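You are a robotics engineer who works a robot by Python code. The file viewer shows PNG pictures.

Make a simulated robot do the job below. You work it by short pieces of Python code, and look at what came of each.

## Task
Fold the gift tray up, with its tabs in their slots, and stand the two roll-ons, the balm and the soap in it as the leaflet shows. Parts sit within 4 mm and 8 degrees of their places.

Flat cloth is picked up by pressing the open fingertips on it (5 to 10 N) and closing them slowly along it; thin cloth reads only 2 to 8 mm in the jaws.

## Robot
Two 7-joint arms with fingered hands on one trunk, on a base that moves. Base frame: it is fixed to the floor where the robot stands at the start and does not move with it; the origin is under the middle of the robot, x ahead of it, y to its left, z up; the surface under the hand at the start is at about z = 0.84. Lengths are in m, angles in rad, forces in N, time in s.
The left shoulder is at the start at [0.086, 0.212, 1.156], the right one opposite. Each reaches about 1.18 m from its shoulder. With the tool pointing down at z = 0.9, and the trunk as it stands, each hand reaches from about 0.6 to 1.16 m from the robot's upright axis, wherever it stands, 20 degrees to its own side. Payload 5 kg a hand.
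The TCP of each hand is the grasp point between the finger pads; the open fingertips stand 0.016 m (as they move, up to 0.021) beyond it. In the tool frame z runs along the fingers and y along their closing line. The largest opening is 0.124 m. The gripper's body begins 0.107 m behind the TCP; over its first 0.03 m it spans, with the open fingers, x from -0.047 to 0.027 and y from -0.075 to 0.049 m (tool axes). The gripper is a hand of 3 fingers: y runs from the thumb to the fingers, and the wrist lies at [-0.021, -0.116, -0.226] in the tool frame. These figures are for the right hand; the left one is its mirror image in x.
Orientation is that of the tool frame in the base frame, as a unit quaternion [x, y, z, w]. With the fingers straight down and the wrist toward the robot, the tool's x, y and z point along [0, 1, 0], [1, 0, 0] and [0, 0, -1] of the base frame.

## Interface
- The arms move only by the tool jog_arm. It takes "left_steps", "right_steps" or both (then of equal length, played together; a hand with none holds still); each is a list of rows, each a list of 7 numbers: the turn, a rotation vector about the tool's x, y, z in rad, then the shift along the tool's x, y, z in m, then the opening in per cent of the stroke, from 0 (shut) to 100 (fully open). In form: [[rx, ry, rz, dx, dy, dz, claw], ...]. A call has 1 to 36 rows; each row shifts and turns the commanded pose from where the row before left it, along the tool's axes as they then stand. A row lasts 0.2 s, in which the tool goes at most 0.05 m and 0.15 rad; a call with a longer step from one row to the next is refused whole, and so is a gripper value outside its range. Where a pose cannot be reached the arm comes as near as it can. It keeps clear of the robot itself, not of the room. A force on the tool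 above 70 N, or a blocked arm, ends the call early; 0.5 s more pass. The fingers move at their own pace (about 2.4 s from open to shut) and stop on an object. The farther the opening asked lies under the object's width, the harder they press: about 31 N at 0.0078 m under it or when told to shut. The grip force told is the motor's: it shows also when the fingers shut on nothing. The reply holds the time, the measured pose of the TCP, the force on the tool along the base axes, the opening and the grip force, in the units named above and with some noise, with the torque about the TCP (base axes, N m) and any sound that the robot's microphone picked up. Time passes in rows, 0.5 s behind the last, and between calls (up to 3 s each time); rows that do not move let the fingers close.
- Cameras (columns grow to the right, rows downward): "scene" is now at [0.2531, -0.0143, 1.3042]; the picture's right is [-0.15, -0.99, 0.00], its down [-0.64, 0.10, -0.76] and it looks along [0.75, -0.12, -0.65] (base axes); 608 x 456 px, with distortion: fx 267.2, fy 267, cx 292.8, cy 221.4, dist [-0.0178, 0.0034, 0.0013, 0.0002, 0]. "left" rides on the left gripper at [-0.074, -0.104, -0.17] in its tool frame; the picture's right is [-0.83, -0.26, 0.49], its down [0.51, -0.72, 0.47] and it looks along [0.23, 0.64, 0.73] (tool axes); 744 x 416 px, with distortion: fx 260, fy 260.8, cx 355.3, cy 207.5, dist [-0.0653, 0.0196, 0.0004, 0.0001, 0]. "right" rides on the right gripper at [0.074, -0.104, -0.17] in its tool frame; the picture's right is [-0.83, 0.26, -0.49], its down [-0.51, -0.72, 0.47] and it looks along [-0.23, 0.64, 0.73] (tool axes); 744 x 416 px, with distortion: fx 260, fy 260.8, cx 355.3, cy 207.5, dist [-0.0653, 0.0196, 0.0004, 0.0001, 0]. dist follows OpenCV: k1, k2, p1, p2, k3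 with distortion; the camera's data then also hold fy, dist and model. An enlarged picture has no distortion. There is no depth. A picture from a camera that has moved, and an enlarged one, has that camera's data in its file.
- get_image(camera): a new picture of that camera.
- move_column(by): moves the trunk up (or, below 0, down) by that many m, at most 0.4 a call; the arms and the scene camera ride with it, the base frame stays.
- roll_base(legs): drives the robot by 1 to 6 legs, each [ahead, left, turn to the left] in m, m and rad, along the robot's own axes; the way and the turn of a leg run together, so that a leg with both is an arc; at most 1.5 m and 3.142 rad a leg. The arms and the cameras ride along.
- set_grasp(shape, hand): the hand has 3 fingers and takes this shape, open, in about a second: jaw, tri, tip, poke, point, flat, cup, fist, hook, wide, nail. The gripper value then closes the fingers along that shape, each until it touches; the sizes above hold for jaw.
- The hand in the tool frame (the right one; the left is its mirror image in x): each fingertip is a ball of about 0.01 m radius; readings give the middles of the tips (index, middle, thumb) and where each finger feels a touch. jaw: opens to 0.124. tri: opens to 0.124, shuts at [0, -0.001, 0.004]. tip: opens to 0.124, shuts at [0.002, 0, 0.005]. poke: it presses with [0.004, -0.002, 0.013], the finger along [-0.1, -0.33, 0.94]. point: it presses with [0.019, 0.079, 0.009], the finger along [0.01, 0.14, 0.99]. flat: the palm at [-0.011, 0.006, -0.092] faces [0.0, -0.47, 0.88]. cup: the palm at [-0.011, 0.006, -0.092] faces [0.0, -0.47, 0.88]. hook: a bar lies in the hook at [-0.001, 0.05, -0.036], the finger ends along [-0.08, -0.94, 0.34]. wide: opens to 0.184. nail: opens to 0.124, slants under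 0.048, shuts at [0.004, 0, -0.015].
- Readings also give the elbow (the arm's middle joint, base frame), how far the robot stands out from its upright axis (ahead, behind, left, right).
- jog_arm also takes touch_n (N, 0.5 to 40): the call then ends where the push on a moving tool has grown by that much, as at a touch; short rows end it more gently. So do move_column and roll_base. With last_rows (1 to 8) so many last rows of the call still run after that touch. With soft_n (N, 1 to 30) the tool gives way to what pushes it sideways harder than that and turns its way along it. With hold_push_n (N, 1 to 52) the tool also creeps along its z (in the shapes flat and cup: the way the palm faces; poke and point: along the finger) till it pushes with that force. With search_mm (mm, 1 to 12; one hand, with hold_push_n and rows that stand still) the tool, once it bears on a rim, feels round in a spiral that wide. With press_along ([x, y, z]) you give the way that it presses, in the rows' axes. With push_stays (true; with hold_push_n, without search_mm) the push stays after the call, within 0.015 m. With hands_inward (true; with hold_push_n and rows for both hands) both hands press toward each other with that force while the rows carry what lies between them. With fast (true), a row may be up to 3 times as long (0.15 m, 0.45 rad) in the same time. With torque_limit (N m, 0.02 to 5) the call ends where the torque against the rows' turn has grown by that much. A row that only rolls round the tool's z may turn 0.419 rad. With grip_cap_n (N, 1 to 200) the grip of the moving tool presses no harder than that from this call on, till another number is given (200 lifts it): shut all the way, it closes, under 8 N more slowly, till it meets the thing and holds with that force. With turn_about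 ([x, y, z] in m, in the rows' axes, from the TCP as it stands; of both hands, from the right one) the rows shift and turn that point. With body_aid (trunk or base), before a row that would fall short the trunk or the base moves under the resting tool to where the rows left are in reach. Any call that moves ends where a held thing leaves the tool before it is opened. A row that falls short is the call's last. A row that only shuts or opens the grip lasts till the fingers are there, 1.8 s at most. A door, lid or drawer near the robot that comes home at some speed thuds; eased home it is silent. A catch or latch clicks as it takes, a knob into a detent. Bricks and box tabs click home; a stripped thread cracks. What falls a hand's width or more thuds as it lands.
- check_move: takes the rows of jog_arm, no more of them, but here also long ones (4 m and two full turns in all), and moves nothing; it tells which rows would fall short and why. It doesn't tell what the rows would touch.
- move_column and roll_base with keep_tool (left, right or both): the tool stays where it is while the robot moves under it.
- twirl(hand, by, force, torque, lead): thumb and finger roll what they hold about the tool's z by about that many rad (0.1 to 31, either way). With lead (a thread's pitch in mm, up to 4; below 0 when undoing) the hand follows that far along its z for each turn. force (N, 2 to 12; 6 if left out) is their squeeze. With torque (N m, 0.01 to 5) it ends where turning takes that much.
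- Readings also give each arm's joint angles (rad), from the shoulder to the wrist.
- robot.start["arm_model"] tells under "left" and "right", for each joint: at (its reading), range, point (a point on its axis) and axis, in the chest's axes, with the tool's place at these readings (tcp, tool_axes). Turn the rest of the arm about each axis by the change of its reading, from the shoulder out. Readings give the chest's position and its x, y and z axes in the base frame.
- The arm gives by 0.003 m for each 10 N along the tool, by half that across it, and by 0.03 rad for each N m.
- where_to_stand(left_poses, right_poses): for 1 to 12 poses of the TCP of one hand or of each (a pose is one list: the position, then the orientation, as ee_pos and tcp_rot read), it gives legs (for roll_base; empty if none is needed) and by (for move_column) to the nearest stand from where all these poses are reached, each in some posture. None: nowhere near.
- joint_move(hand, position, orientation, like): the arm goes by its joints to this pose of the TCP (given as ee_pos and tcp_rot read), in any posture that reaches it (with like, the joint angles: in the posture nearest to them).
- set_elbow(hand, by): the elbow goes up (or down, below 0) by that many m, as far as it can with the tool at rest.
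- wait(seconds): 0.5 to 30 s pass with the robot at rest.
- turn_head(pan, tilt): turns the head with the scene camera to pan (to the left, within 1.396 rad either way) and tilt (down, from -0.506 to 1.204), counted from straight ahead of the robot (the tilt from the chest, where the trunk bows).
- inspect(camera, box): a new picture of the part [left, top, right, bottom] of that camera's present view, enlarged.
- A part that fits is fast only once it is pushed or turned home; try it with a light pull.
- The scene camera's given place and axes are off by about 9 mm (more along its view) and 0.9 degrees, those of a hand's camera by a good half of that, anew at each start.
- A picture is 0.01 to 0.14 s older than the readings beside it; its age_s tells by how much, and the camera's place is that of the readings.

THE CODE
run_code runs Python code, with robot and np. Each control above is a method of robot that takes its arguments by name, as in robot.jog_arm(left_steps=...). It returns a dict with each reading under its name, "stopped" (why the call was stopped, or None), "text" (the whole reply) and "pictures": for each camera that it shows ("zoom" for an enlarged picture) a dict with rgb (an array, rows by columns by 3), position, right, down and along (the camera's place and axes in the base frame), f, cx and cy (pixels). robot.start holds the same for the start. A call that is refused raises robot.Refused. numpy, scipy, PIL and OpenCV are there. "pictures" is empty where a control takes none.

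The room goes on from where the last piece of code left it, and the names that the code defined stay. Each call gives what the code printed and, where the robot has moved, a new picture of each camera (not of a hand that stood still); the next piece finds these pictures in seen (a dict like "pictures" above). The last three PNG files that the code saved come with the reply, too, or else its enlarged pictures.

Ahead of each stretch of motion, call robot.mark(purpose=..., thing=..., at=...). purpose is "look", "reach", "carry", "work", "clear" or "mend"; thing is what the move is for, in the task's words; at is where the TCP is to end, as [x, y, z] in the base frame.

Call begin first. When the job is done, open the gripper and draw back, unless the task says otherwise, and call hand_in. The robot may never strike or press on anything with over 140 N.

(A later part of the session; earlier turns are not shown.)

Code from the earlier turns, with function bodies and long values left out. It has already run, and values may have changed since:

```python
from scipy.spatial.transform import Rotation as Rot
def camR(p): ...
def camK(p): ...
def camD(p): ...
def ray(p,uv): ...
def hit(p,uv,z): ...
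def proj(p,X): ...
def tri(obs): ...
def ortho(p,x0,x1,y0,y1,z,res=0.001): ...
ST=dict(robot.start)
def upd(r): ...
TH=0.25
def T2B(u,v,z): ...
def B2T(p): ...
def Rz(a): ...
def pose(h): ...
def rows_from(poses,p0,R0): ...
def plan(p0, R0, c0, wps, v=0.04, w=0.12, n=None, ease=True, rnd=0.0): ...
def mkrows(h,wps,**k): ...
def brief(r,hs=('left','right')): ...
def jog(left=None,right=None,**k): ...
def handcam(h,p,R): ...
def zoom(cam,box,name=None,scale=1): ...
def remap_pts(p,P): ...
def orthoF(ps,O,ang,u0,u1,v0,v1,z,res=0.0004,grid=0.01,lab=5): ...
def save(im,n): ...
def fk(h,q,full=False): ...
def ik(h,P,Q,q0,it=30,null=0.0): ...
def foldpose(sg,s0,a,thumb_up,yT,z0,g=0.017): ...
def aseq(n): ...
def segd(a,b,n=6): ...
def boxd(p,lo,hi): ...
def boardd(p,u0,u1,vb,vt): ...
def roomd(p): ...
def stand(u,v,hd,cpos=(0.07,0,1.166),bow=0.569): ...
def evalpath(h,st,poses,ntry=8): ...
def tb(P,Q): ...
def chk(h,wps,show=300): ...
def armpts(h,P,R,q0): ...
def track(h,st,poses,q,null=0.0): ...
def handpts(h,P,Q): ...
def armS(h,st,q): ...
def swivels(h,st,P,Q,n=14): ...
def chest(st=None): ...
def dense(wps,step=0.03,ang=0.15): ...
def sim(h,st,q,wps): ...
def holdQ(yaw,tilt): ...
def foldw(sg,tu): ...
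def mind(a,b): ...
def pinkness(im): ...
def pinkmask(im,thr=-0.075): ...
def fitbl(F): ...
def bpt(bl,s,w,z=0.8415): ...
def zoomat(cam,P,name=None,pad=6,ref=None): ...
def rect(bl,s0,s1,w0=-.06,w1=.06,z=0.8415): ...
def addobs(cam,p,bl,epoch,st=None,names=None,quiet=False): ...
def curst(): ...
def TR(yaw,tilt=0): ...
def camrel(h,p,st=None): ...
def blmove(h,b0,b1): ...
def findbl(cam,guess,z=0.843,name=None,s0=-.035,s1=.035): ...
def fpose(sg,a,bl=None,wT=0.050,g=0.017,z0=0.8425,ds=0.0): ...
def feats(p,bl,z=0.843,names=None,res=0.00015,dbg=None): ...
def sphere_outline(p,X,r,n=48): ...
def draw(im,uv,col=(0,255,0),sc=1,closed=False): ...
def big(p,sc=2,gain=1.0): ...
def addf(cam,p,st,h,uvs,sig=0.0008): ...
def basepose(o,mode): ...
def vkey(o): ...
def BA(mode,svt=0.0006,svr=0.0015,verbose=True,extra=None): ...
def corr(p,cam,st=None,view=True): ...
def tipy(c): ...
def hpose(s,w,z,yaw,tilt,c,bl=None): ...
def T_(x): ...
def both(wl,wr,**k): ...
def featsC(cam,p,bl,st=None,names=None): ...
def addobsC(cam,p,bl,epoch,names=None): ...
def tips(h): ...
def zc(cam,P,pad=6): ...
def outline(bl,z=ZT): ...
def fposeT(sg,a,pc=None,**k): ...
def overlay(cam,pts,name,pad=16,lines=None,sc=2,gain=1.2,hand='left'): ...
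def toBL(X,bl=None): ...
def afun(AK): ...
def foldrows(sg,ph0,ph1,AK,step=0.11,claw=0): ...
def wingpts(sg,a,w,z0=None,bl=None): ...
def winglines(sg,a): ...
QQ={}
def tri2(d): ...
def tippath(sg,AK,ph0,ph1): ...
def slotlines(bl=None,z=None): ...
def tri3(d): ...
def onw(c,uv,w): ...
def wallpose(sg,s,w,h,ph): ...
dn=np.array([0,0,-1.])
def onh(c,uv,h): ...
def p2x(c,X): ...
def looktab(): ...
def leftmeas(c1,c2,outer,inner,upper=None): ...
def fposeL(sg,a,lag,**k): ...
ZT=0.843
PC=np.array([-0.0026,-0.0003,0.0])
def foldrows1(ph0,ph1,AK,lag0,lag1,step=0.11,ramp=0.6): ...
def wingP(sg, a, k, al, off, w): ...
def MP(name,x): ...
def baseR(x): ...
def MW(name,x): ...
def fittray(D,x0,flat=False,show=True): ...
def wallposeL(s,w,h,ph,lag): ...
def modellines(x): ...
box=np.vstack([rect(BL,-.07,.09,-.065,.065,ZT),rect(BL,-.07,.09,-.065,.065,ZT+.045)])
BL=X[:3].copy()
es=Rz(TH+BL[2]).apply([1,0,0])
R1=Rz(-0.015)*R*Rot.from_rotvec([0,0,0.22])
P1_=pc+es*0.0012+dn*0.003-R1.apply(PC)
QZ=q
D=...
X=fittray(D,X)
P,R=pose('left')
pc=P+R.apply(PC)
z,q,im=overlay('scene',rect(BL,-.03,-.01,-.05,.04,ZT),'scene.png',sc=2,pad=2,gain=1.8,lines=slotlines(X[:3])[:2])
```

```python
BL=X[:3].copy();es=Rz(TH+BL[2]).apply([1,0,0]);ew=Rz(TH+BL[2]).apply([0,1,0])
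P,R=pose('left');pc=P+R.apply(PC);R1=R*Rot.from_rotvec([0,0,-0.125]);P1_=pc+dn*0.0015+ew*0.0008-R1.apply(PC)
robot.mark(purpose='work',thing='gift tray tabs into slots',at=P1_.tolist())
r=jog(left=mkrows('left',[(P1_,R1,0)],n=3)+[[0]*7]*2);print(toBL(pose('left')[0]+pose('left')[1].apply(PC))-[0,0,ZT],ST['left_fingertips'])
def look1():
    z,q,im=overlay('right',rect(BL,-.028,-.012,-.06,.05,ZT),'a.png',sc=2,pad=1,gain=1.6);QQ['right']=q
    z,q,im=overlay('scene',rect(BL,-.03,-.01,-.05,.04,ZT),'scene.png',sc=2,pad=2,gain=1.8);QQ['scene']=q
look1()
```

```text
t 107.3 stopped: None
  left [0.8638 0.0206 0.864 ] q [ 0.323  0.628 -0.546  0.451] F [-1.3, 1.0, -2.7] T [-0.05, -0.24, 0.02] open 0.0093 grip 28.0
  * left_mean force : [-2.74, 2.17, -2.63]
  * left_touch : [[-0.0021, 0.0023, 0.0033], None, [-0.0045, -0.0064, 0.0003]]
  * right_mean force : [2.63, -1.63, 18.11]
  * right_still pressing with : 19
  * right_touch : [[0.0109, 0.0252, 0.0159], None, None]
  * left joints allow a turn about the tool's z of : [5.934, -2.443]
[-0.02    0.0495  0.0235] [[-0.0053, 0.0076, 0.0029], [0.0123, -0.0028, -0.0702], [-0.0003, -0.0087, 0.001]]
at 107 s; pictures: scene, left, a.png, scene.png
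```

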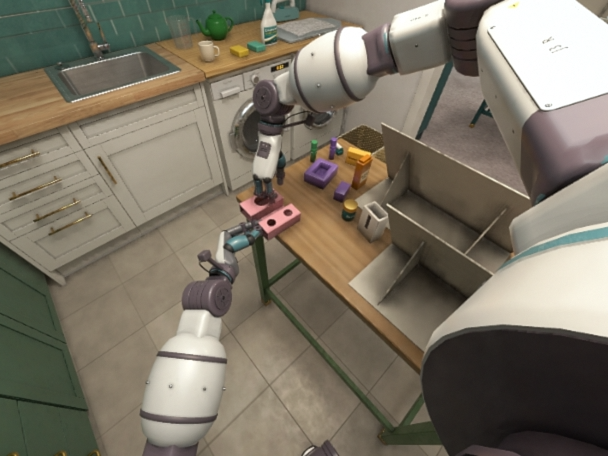

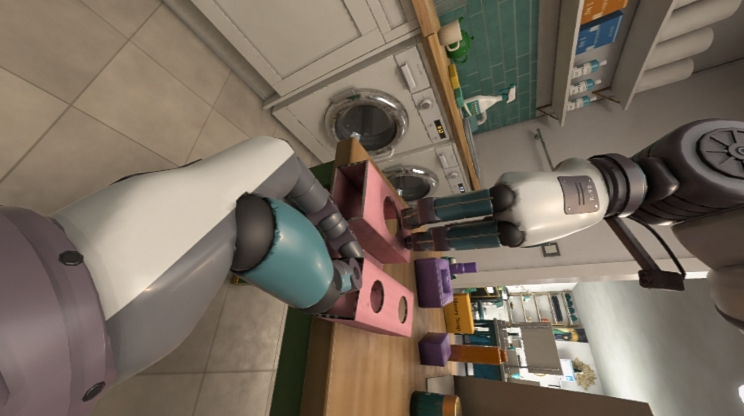

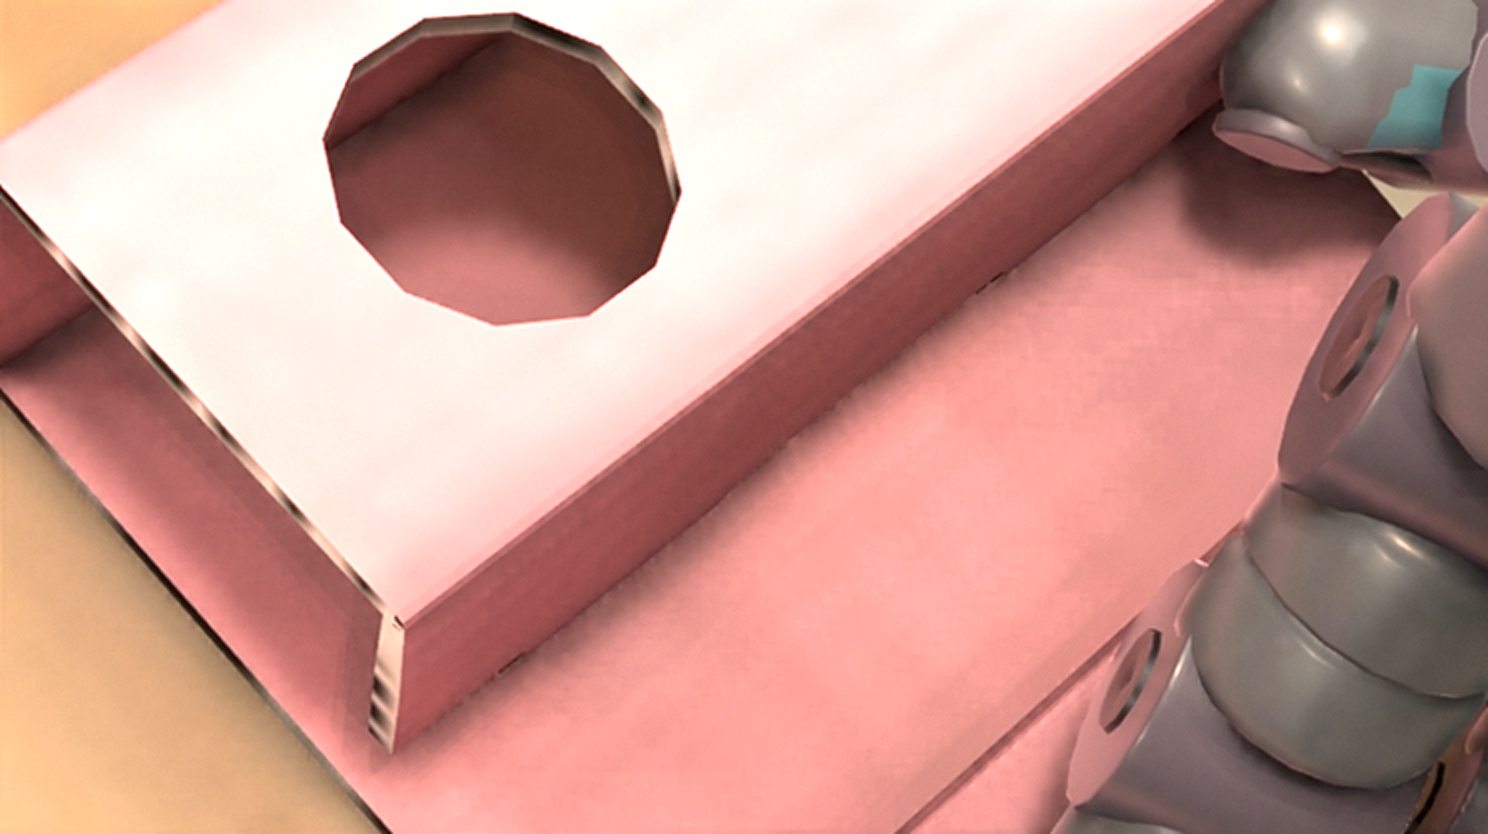

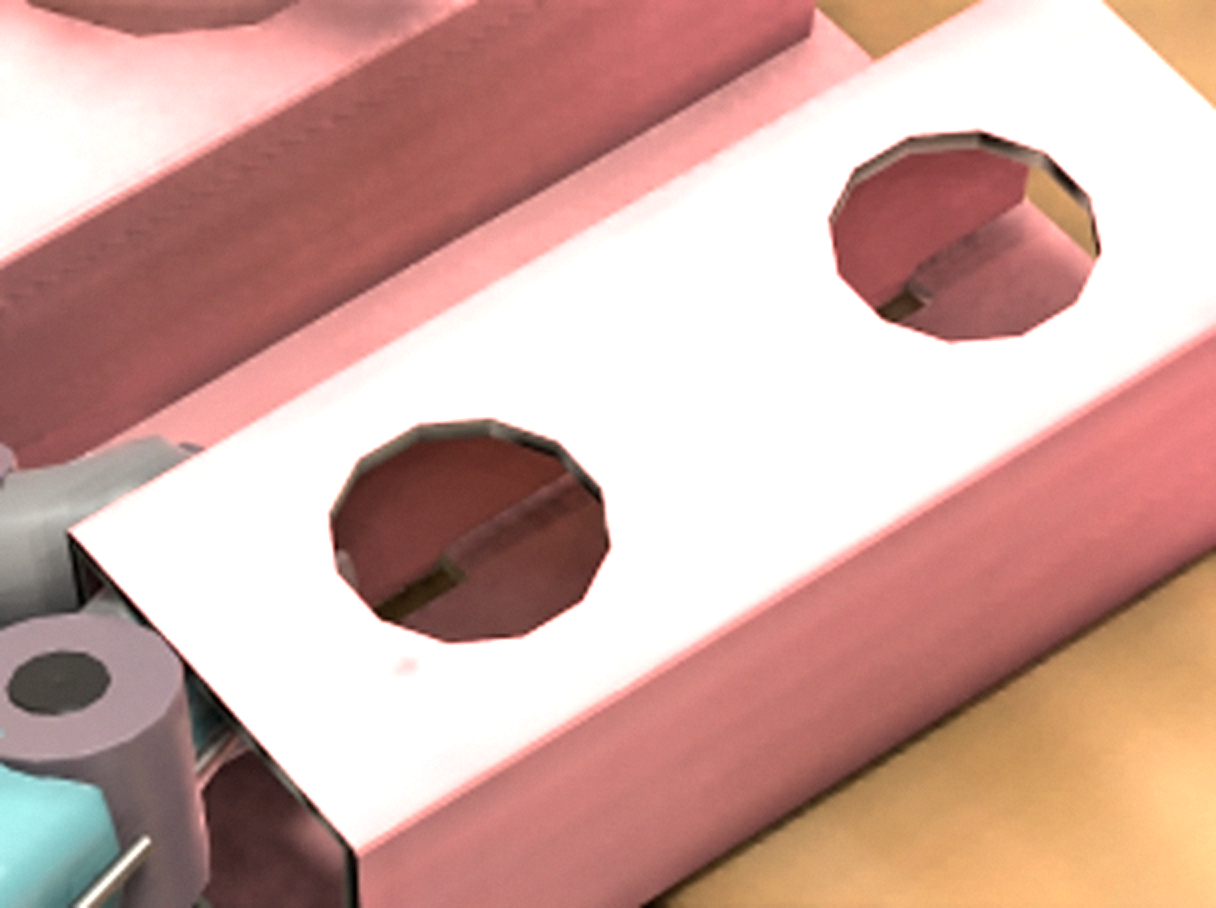

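```python
P,R=pose('left');pc=P+R.apply(PC);R1=R*Rot.from_rotvec([0,0,-0.03]);P1_=pc-R1.apply(PC)
robot.mark(purpose='work',thing='gift tray tabs into slots',at=(P1_+dn*.005).tolist())
ps=[(P1_,R1,0),(P1_,R1,0)]+[(P1_+dn*(.001*i),R1,0) for i in range(1,17)]
r=jog(left=rows_from(ps,P,R),touch_n=17);print(toBL(pose('left')[0]+pose('left')[1].apply(PC))-[0,0,ZT])
look1()
```

```text
t 111.0 stopped: stopped in row 16 (left hand): the force on the tool changed by as much as was asked; the commanded pose now lies on the row's line, as far along as the tool got
  left [0.8633 0.0232 0.8576] q [ 0.311  0.632 -0.553  0.444] F [-2.0, 1.6, 2.0] T [0.02, -0.14, -0.02] open 0.0092 grip 28.3
  * left_touch : [[-0.0017, 0.0026, 0.0032], None, [-0.0049, -0.0038, 0.0008]]
  * right_still pressing with : 19
  * right_touch : [[0.011, 0.0237, 0.0156], None, None]
  * left joints allow a turn about the tool's z of : [5.934, -2.443]
  * heard : click, click
  * stopped in row 16 (left hand) : the force on the tool changed by as much as was asked; the commanded pose now lies on the row's line, as far along as the tool got
[-0.0198  0.0521  0.0171]
at 111 s; pictures: scene, left, a.png, scene.png
```

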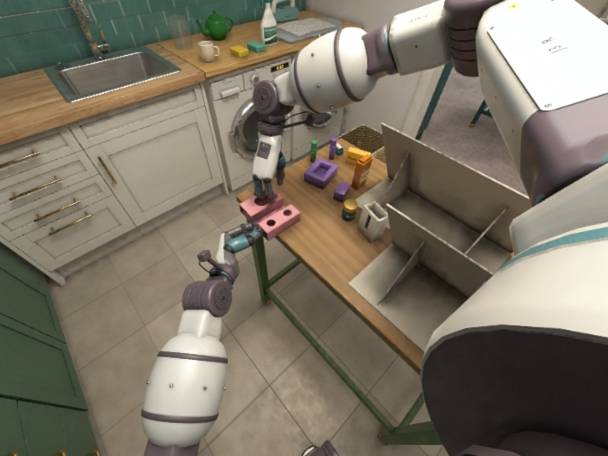

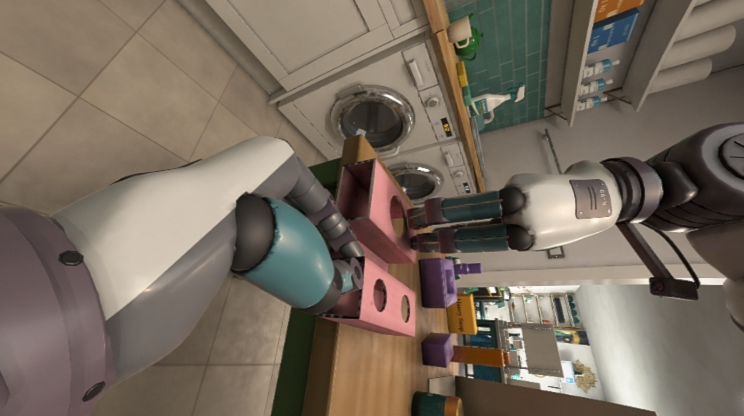

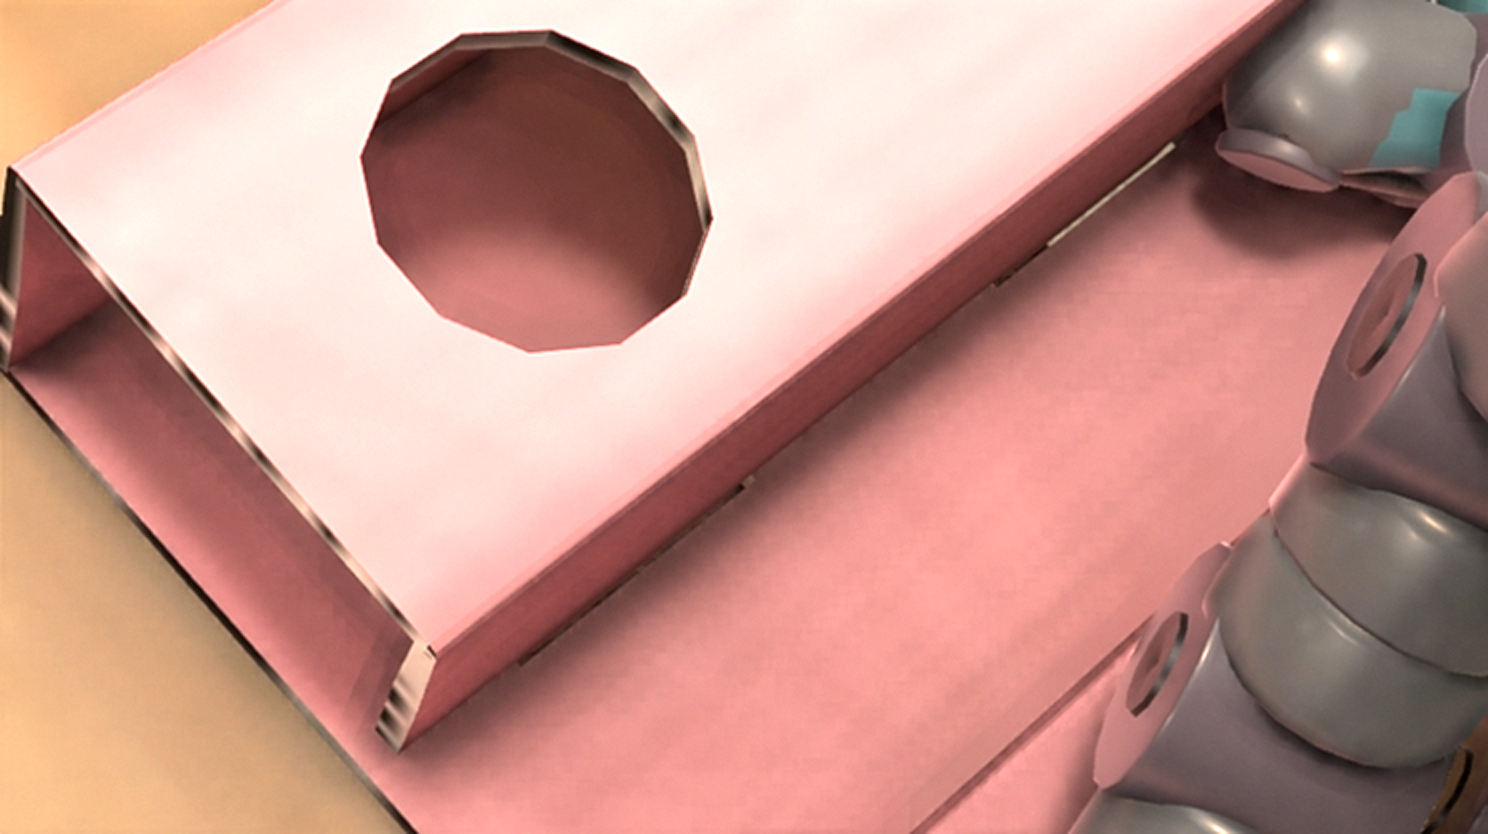

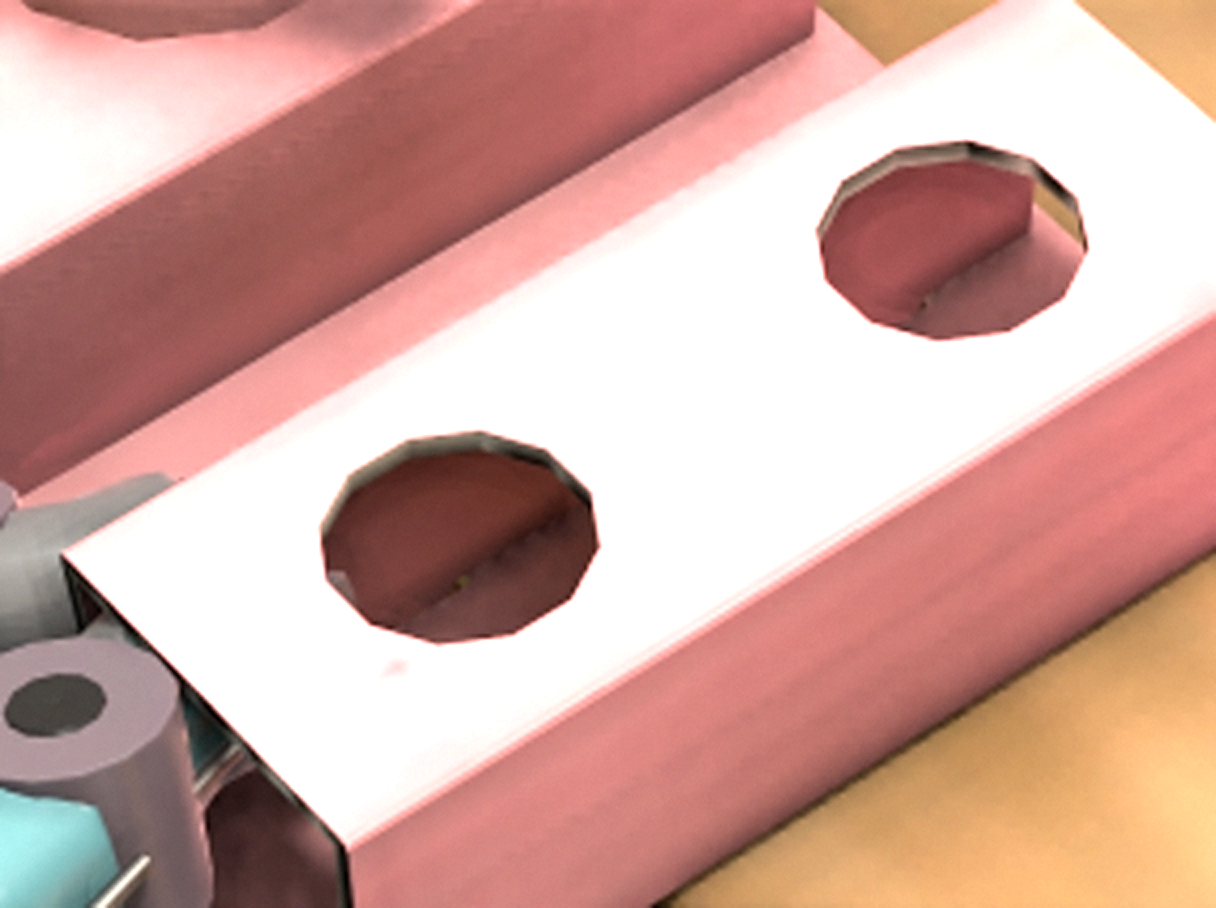

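```python
P,R=pose('left');pc=P+R.apply(PC);R1=R*Rot.from_rotvec([0,0,0.20]);P1_=pc+es*0.0005+dn*0.0003-R1.apply(PC)
Pr,Rr_=pose('right');park=(T2B(0.70,-0.06,1.26),TR(1.3,0.1))
robot.mark(purpose='clear',thing='gift tray',at=park[0].tolist())
r=jog(left=mkrows('left',[(P1_,R1,0)],n=3))
rows=mkrows('right',[(Pr+[0,0,.06],Rr_,25),(park[0],park[1],40)],v=0.04,rnd=1.5)
s=sim('right',curst(),ST['right_joint angles'],[T_((Pr+[0,0,.06],Rr_)),T_(park)]);print(s['e'],s['cl'],s['mg'],robot.check_move(right_steps=rows)['text'][:60])
r=jog(right=rows);print(ST['left_force'],ST['left_wrist_torque'])
BLF=np.array([0.645,-0.078,-0.03])
P,R=blmove('left',BL,BLF);print(chk('left',[(P,R),(P,R*Rot.from_rotvec([0,0,.2])),(P+ew*.06,R*Rot.from_rotvec([0,0,.2]))])['text'][:200])
for cam in('scene','left'):QQ[cam]=overlay(cam,box,cam+'.png',sc=2,pad=2,gain=1.3)[1]
```

```text
t 112.0 stopped: None
  left [0.8647 0.022  0.8573] q [ 0.373  0.599 -0.506  0.496] F [-1.2, 2.8, 1.6] T [0.03, -0.04, 0.02] open 0.0092 grip 27.8
  * left_touch : [[-0.0033, 0.0006, 0.0023], None, [-0.0043, -0.0013, 0.0012]]
  * right_still pressing with : 19
  * right_touch : [[0.0119, 0.0245, 0.016], None, None]
  * left joints allow a turn about the tool's z of : [5.76, -2.793]
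2.4704926652514285e-06 0.18775655695495888 0.188819087332598 every row is in reach
right fingertips at the last pose, as 
t 114.9 stopped: None
  right [ 0.882  -0.0535  1.2502] q [ 0.008  0.998 -0.056  0.002] F [0.1, -0.4, 0.2] T [-0.03, -0.01, 0.0] open 0.0494 grip 0.0
  * left_touch : [[-0.006, 0.0013, 0.0028], None, [-0.0067, -0.0021, 0.0014]]
  * right joints allow a turn about the tool's z of : [3.665, -2.269]
[0.4, 0.8, 0.5] [0.0, 0.0, 0.0]
every row is in reach
left fingertips at the last pose, as now bent (base frame): [[0.8, 0.015, 0.863], [0.774, 0.085, 0.844], [0.784, 0.012, 0.861]]
at 115 s; pictures: scene, right, left, scene.png, left.png
```

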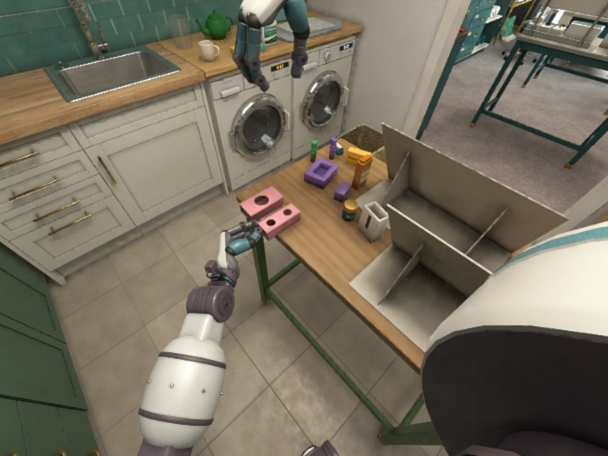

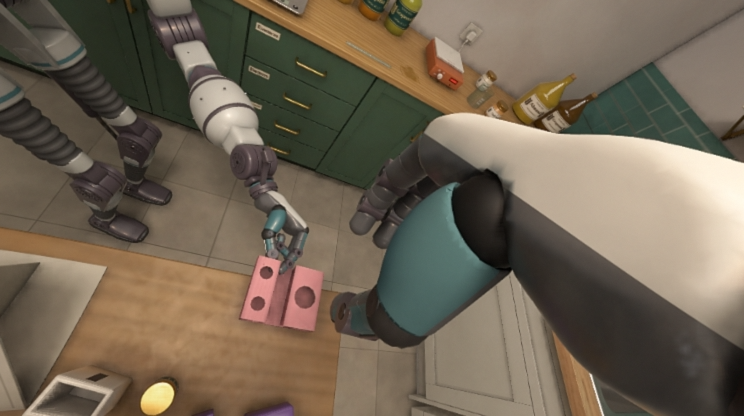

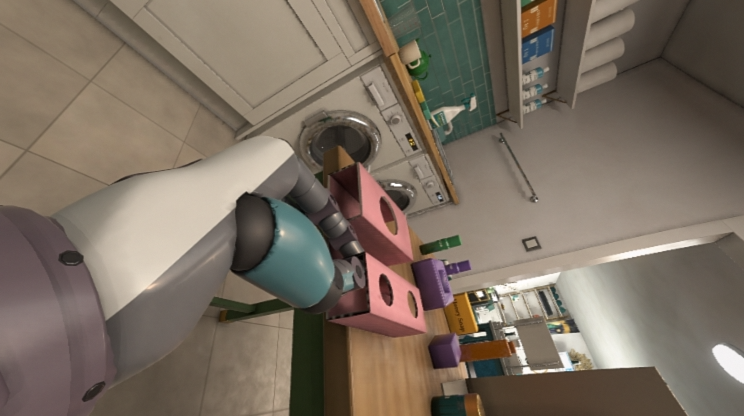

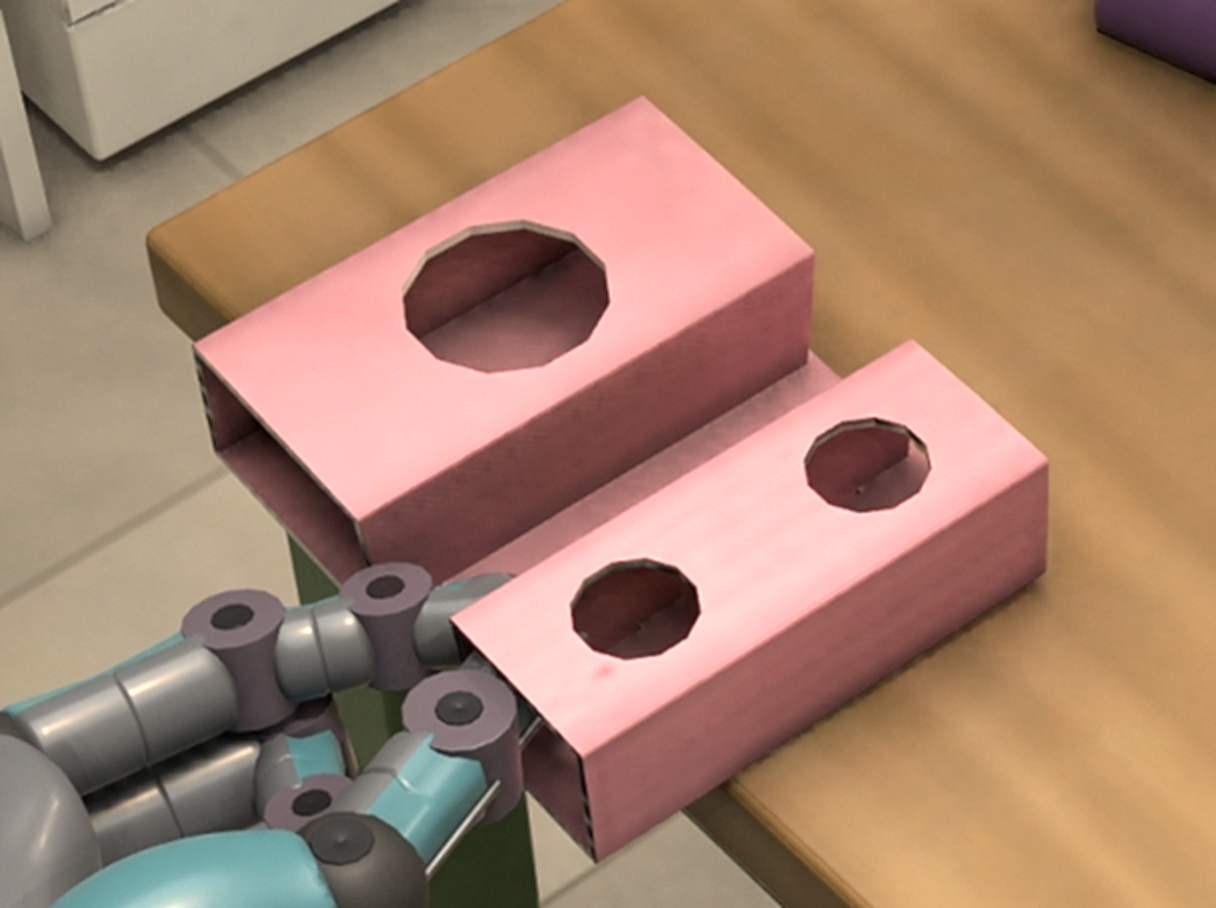

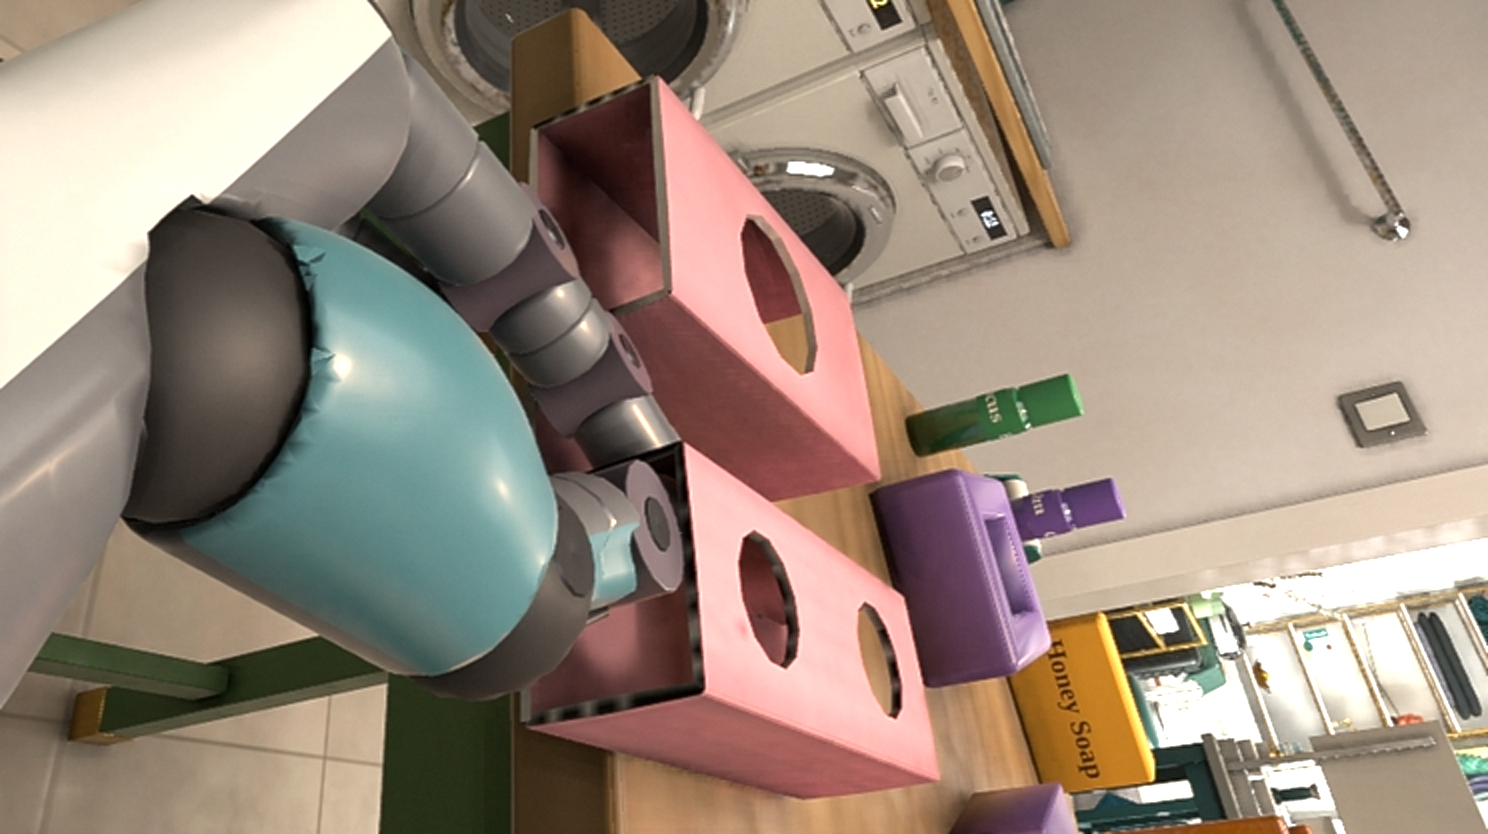

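```python
import inspect as _i
print(BL,BLF)
print(pose('left'),pose('right'))
print([k for k in ST.keys()])
for c in ['scene','left','right']:
    p=robot.get_image(camera=c)
    save(p['pictures'][c]['rgb'],c+'_now.png') if False else None
    from PIL import Image
    Image.fromarray(p['pictures'][c]['rgb']).resize((p['pictures'][c]['rgb'].shape[1]*2,p['pictures'][c]['rgb'].shape[0]*2),Image.LANCZOS).save(c+'_now.png')
```

```text
[ 0.7185 -0.0309 -0.0315] [ 0.645 -0.078 -0.03 ]
(array([0.8656, 0.0207, 0.8564]), Rotation.from_matrix(array([[-0.2357,  0.9474,  0.2164],
                            [-0.0537,  0.2097, -0.9763],
                            [-0.9703, -0.2417,  0.0015]]))) (array([ 0.882 , -0.0535,  1.2502]), Rotation.from_matrix(array([[-0.9999,  0.0162,  0.0031],
                            [ 0.0158,  0.9936, -0.1119],
                            [-0.0049, -0.1118, -0.9937]])))
['stopped', 'text', 't', 'left_ee_pos', 'left_tcp_rot', 'left_force', 'left_wrist_torque', 'left_opening', 'left_grasp_force', 'left_shape', 'left_fingertips', 'left_joint angles', 'left_elbow', 'right_ee_pos', 'right_tcp_rot', 'right_force', 'right_wrist_torque', 'right_opening', 'right_grasp_force', 'right_shape', 'right_fingertips', 'right_joint angles', 'right_elbow', 'trunk travel left (down, up)', 'robot x, y, heading', 'stands out', 'chest position', 'chest axes', 'head pan, tilt', 'pictures', 'arm_model', "right joints allow a turn about the tool's z of", "left joints allow a turn about the tool's z of", 'stopped in row 9 (left hand)', 'left_still pressing with', 'left_touch', 'left_mean force', 'right_mean force', 'right_still pressing with', 'right_touch', 'stopped in row 10 (left hand)', 'heard', 'stopped in row 14 (left hand)', 'stopped in row 16 (left hand)']
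at 115 s; pictures: scene_now.png, left_now.png, right_now.png
```

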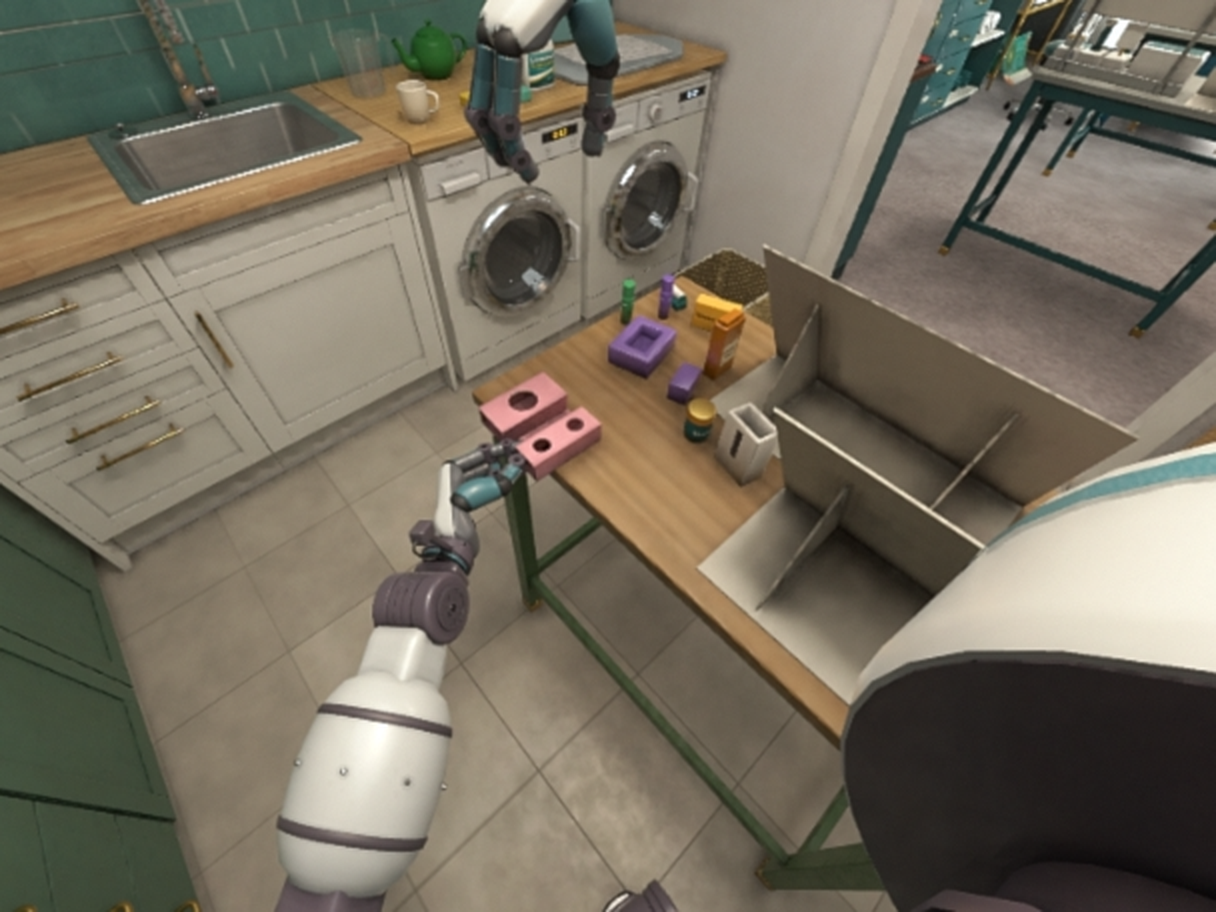

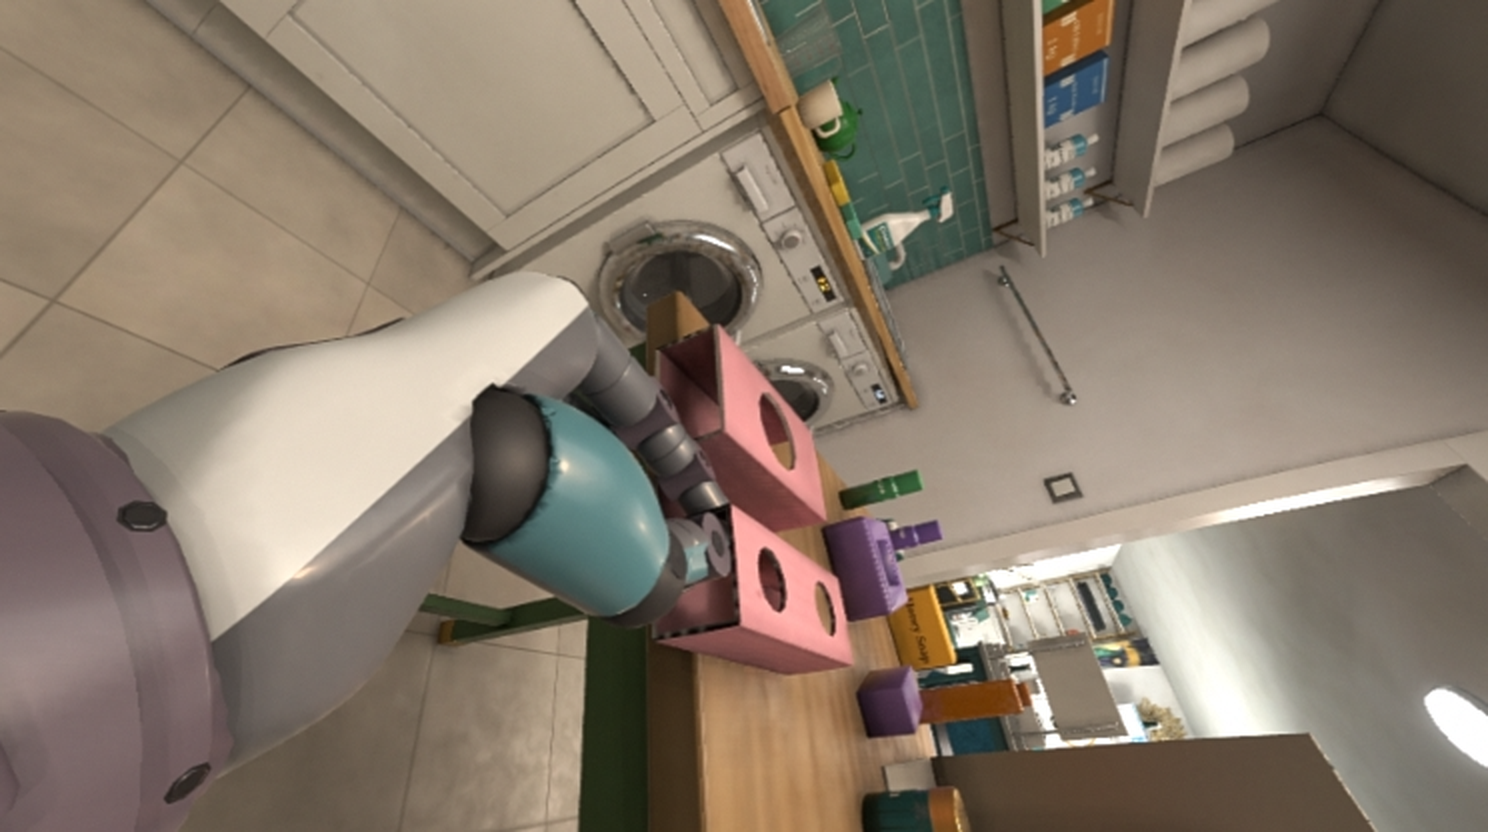

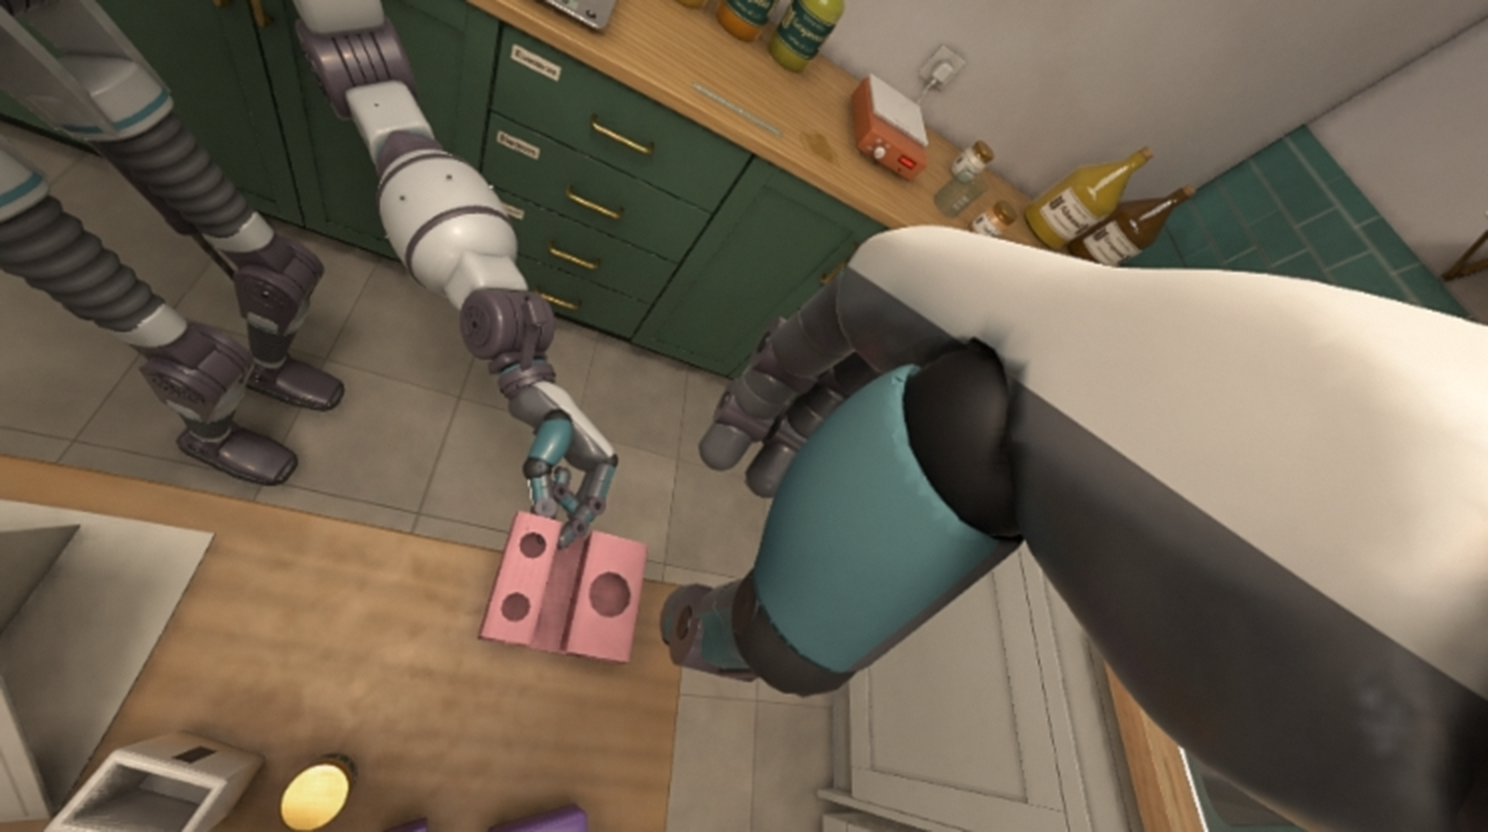

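```python
P,R=blmove('left',BL,BLF);P[2]=0.8568
print(P,B2T(P))
robot.mark(purpose='carry',thing='gift tray',at=[float(x) for x in P])
r=jog(left=mkrows('left',[(P,R,0)],v=0.012,w=0.05),touch_n=7)
print(r['text'][:900])
z,q,im=overlay('right',rect(BLF,-0.07,0.09,-0.07,0.09,0.86),'a.png',pad=20,lines=[rect(BLF,-0.0627,0.0807,-0.06,0.06,0.843)])
```

```text
[ 0.806  -0.0431  0.8568] [ 0.6275 -0.0283  0.8568]
t 119.0 stopped: None
  left [ 0.8054 -0.0406  0.8577] q [ 0.372  0.6   -0.507  0.494] F [0.4, 1.2, 2.4] T [0.05, -0.05, 0.03] open 0.0092 grip 27.5
  * left_touch : [[-0.0031, 0.0015, 0.0034], None, [-0.0056, -0.0028, 0.0015]]
  * left joints allow a turn about the tool's z of : [5.585, -2.618]
t: 119.0
left_ee_pos: [0.8054, -0.0406, 0.8577]
left_tcp_rot: [0.372, 0.6, -0.507, 0.494]
left_force: [0.4, 1.2, 2.4]
left_wrist_torque: [0.05, -0.05, 0.03]
left_opening: 0.0092
left_grasp_force: 27.5
left_shape: tip
left_fingertips: [[-0.0041, 0.0076, 0.0032], [0.0123, -0.0028, -0.0702], [-0.0033, -0.0098, 0.0014]]
left_touch: [[-0.0031, 0.0015, 0.0034], -, [-0.0056, -0.0028, 0.0015]]
left_joint angles: [0.353, 0.007, -0.716, 1.717, 0.436, -0.319, 1.34]
left_elbow: [0.2739, 0.3997, 0.835]
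right_ee_pos: [0.8818, -0.0535, 1.2501]
right_tcp_rot: [0.008, 0.998, -0.056, 0.002]
right_force: [-0.3, -0.5, -0.6]
right_wrist_torque: [0.02, -0.04, 0.01]
right_opening: 0.0494
right_grasp_force: 0.0
right_shape: jaw
right_fingertips: [[0.0091, 0.0341, 0.0049], [-0.0163, 0.034, 0.0048], [0.0, -0.0366, 0.0032]]
right_joint angles: [-0.41, 2.054, 0.876, 1.747, 2.354, -1.241, -0.97]
right_elbow: [0.5306
at 119 s; pictures: scene, left, a.png
```

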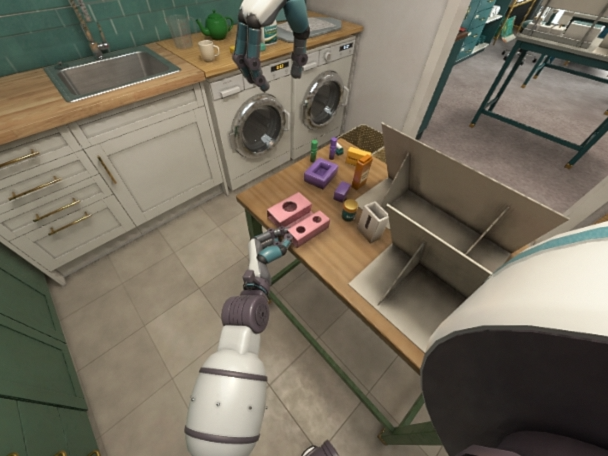

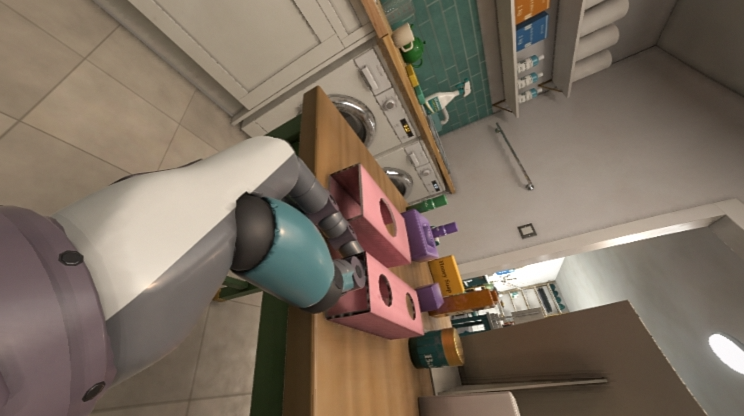

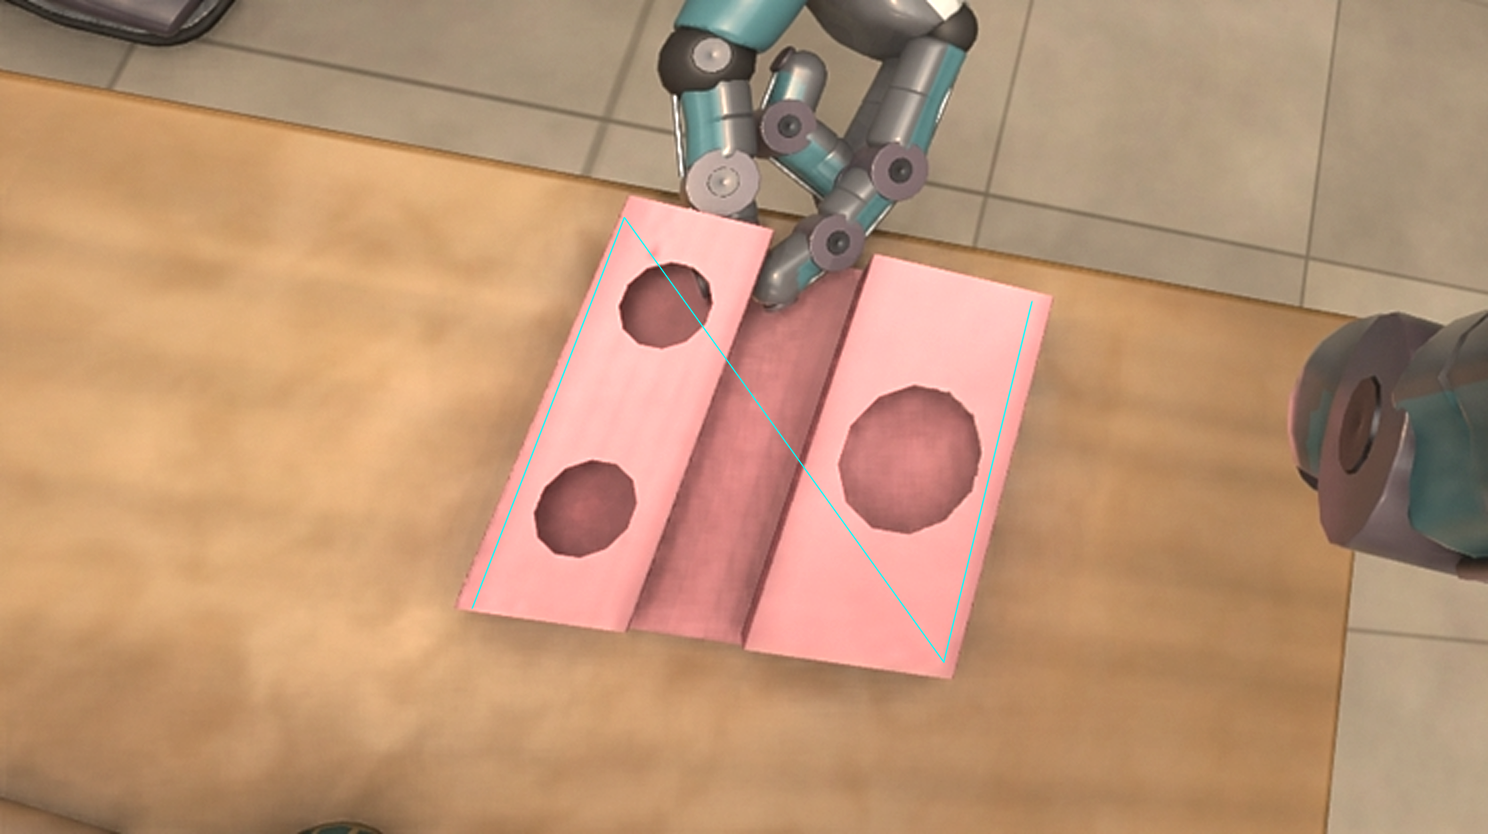

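```python
ST6=dict(ST)
pts=np.array([T2B(u,v,z) for u in (0.64,0.86) for v in (-0.46,-0.24) for z in (0.84,0.94)])
zs,qs_,im=overlay('scene',pts,'a.png',pad=4,sc=2,gain=1.1)
zl,ql_,im=overlay('left',pts,'b.png',pad=4,sc=2,gain=1.2)
pb=np.array([T2B(u,v,z) for u in (0.50,0.66) for v in (-0.27,-0.16) for z in (0.84,0.90)])
zr,qr_,im=overlay('right',pb,'c.png',pad=4,sc=2,gain=1.0)
print(zs['f'],zl['f'],zr['f'])
```

```text
1398.2 662.1 1026.9
at 119 s; pictures: a.png, b.png, c.png
```

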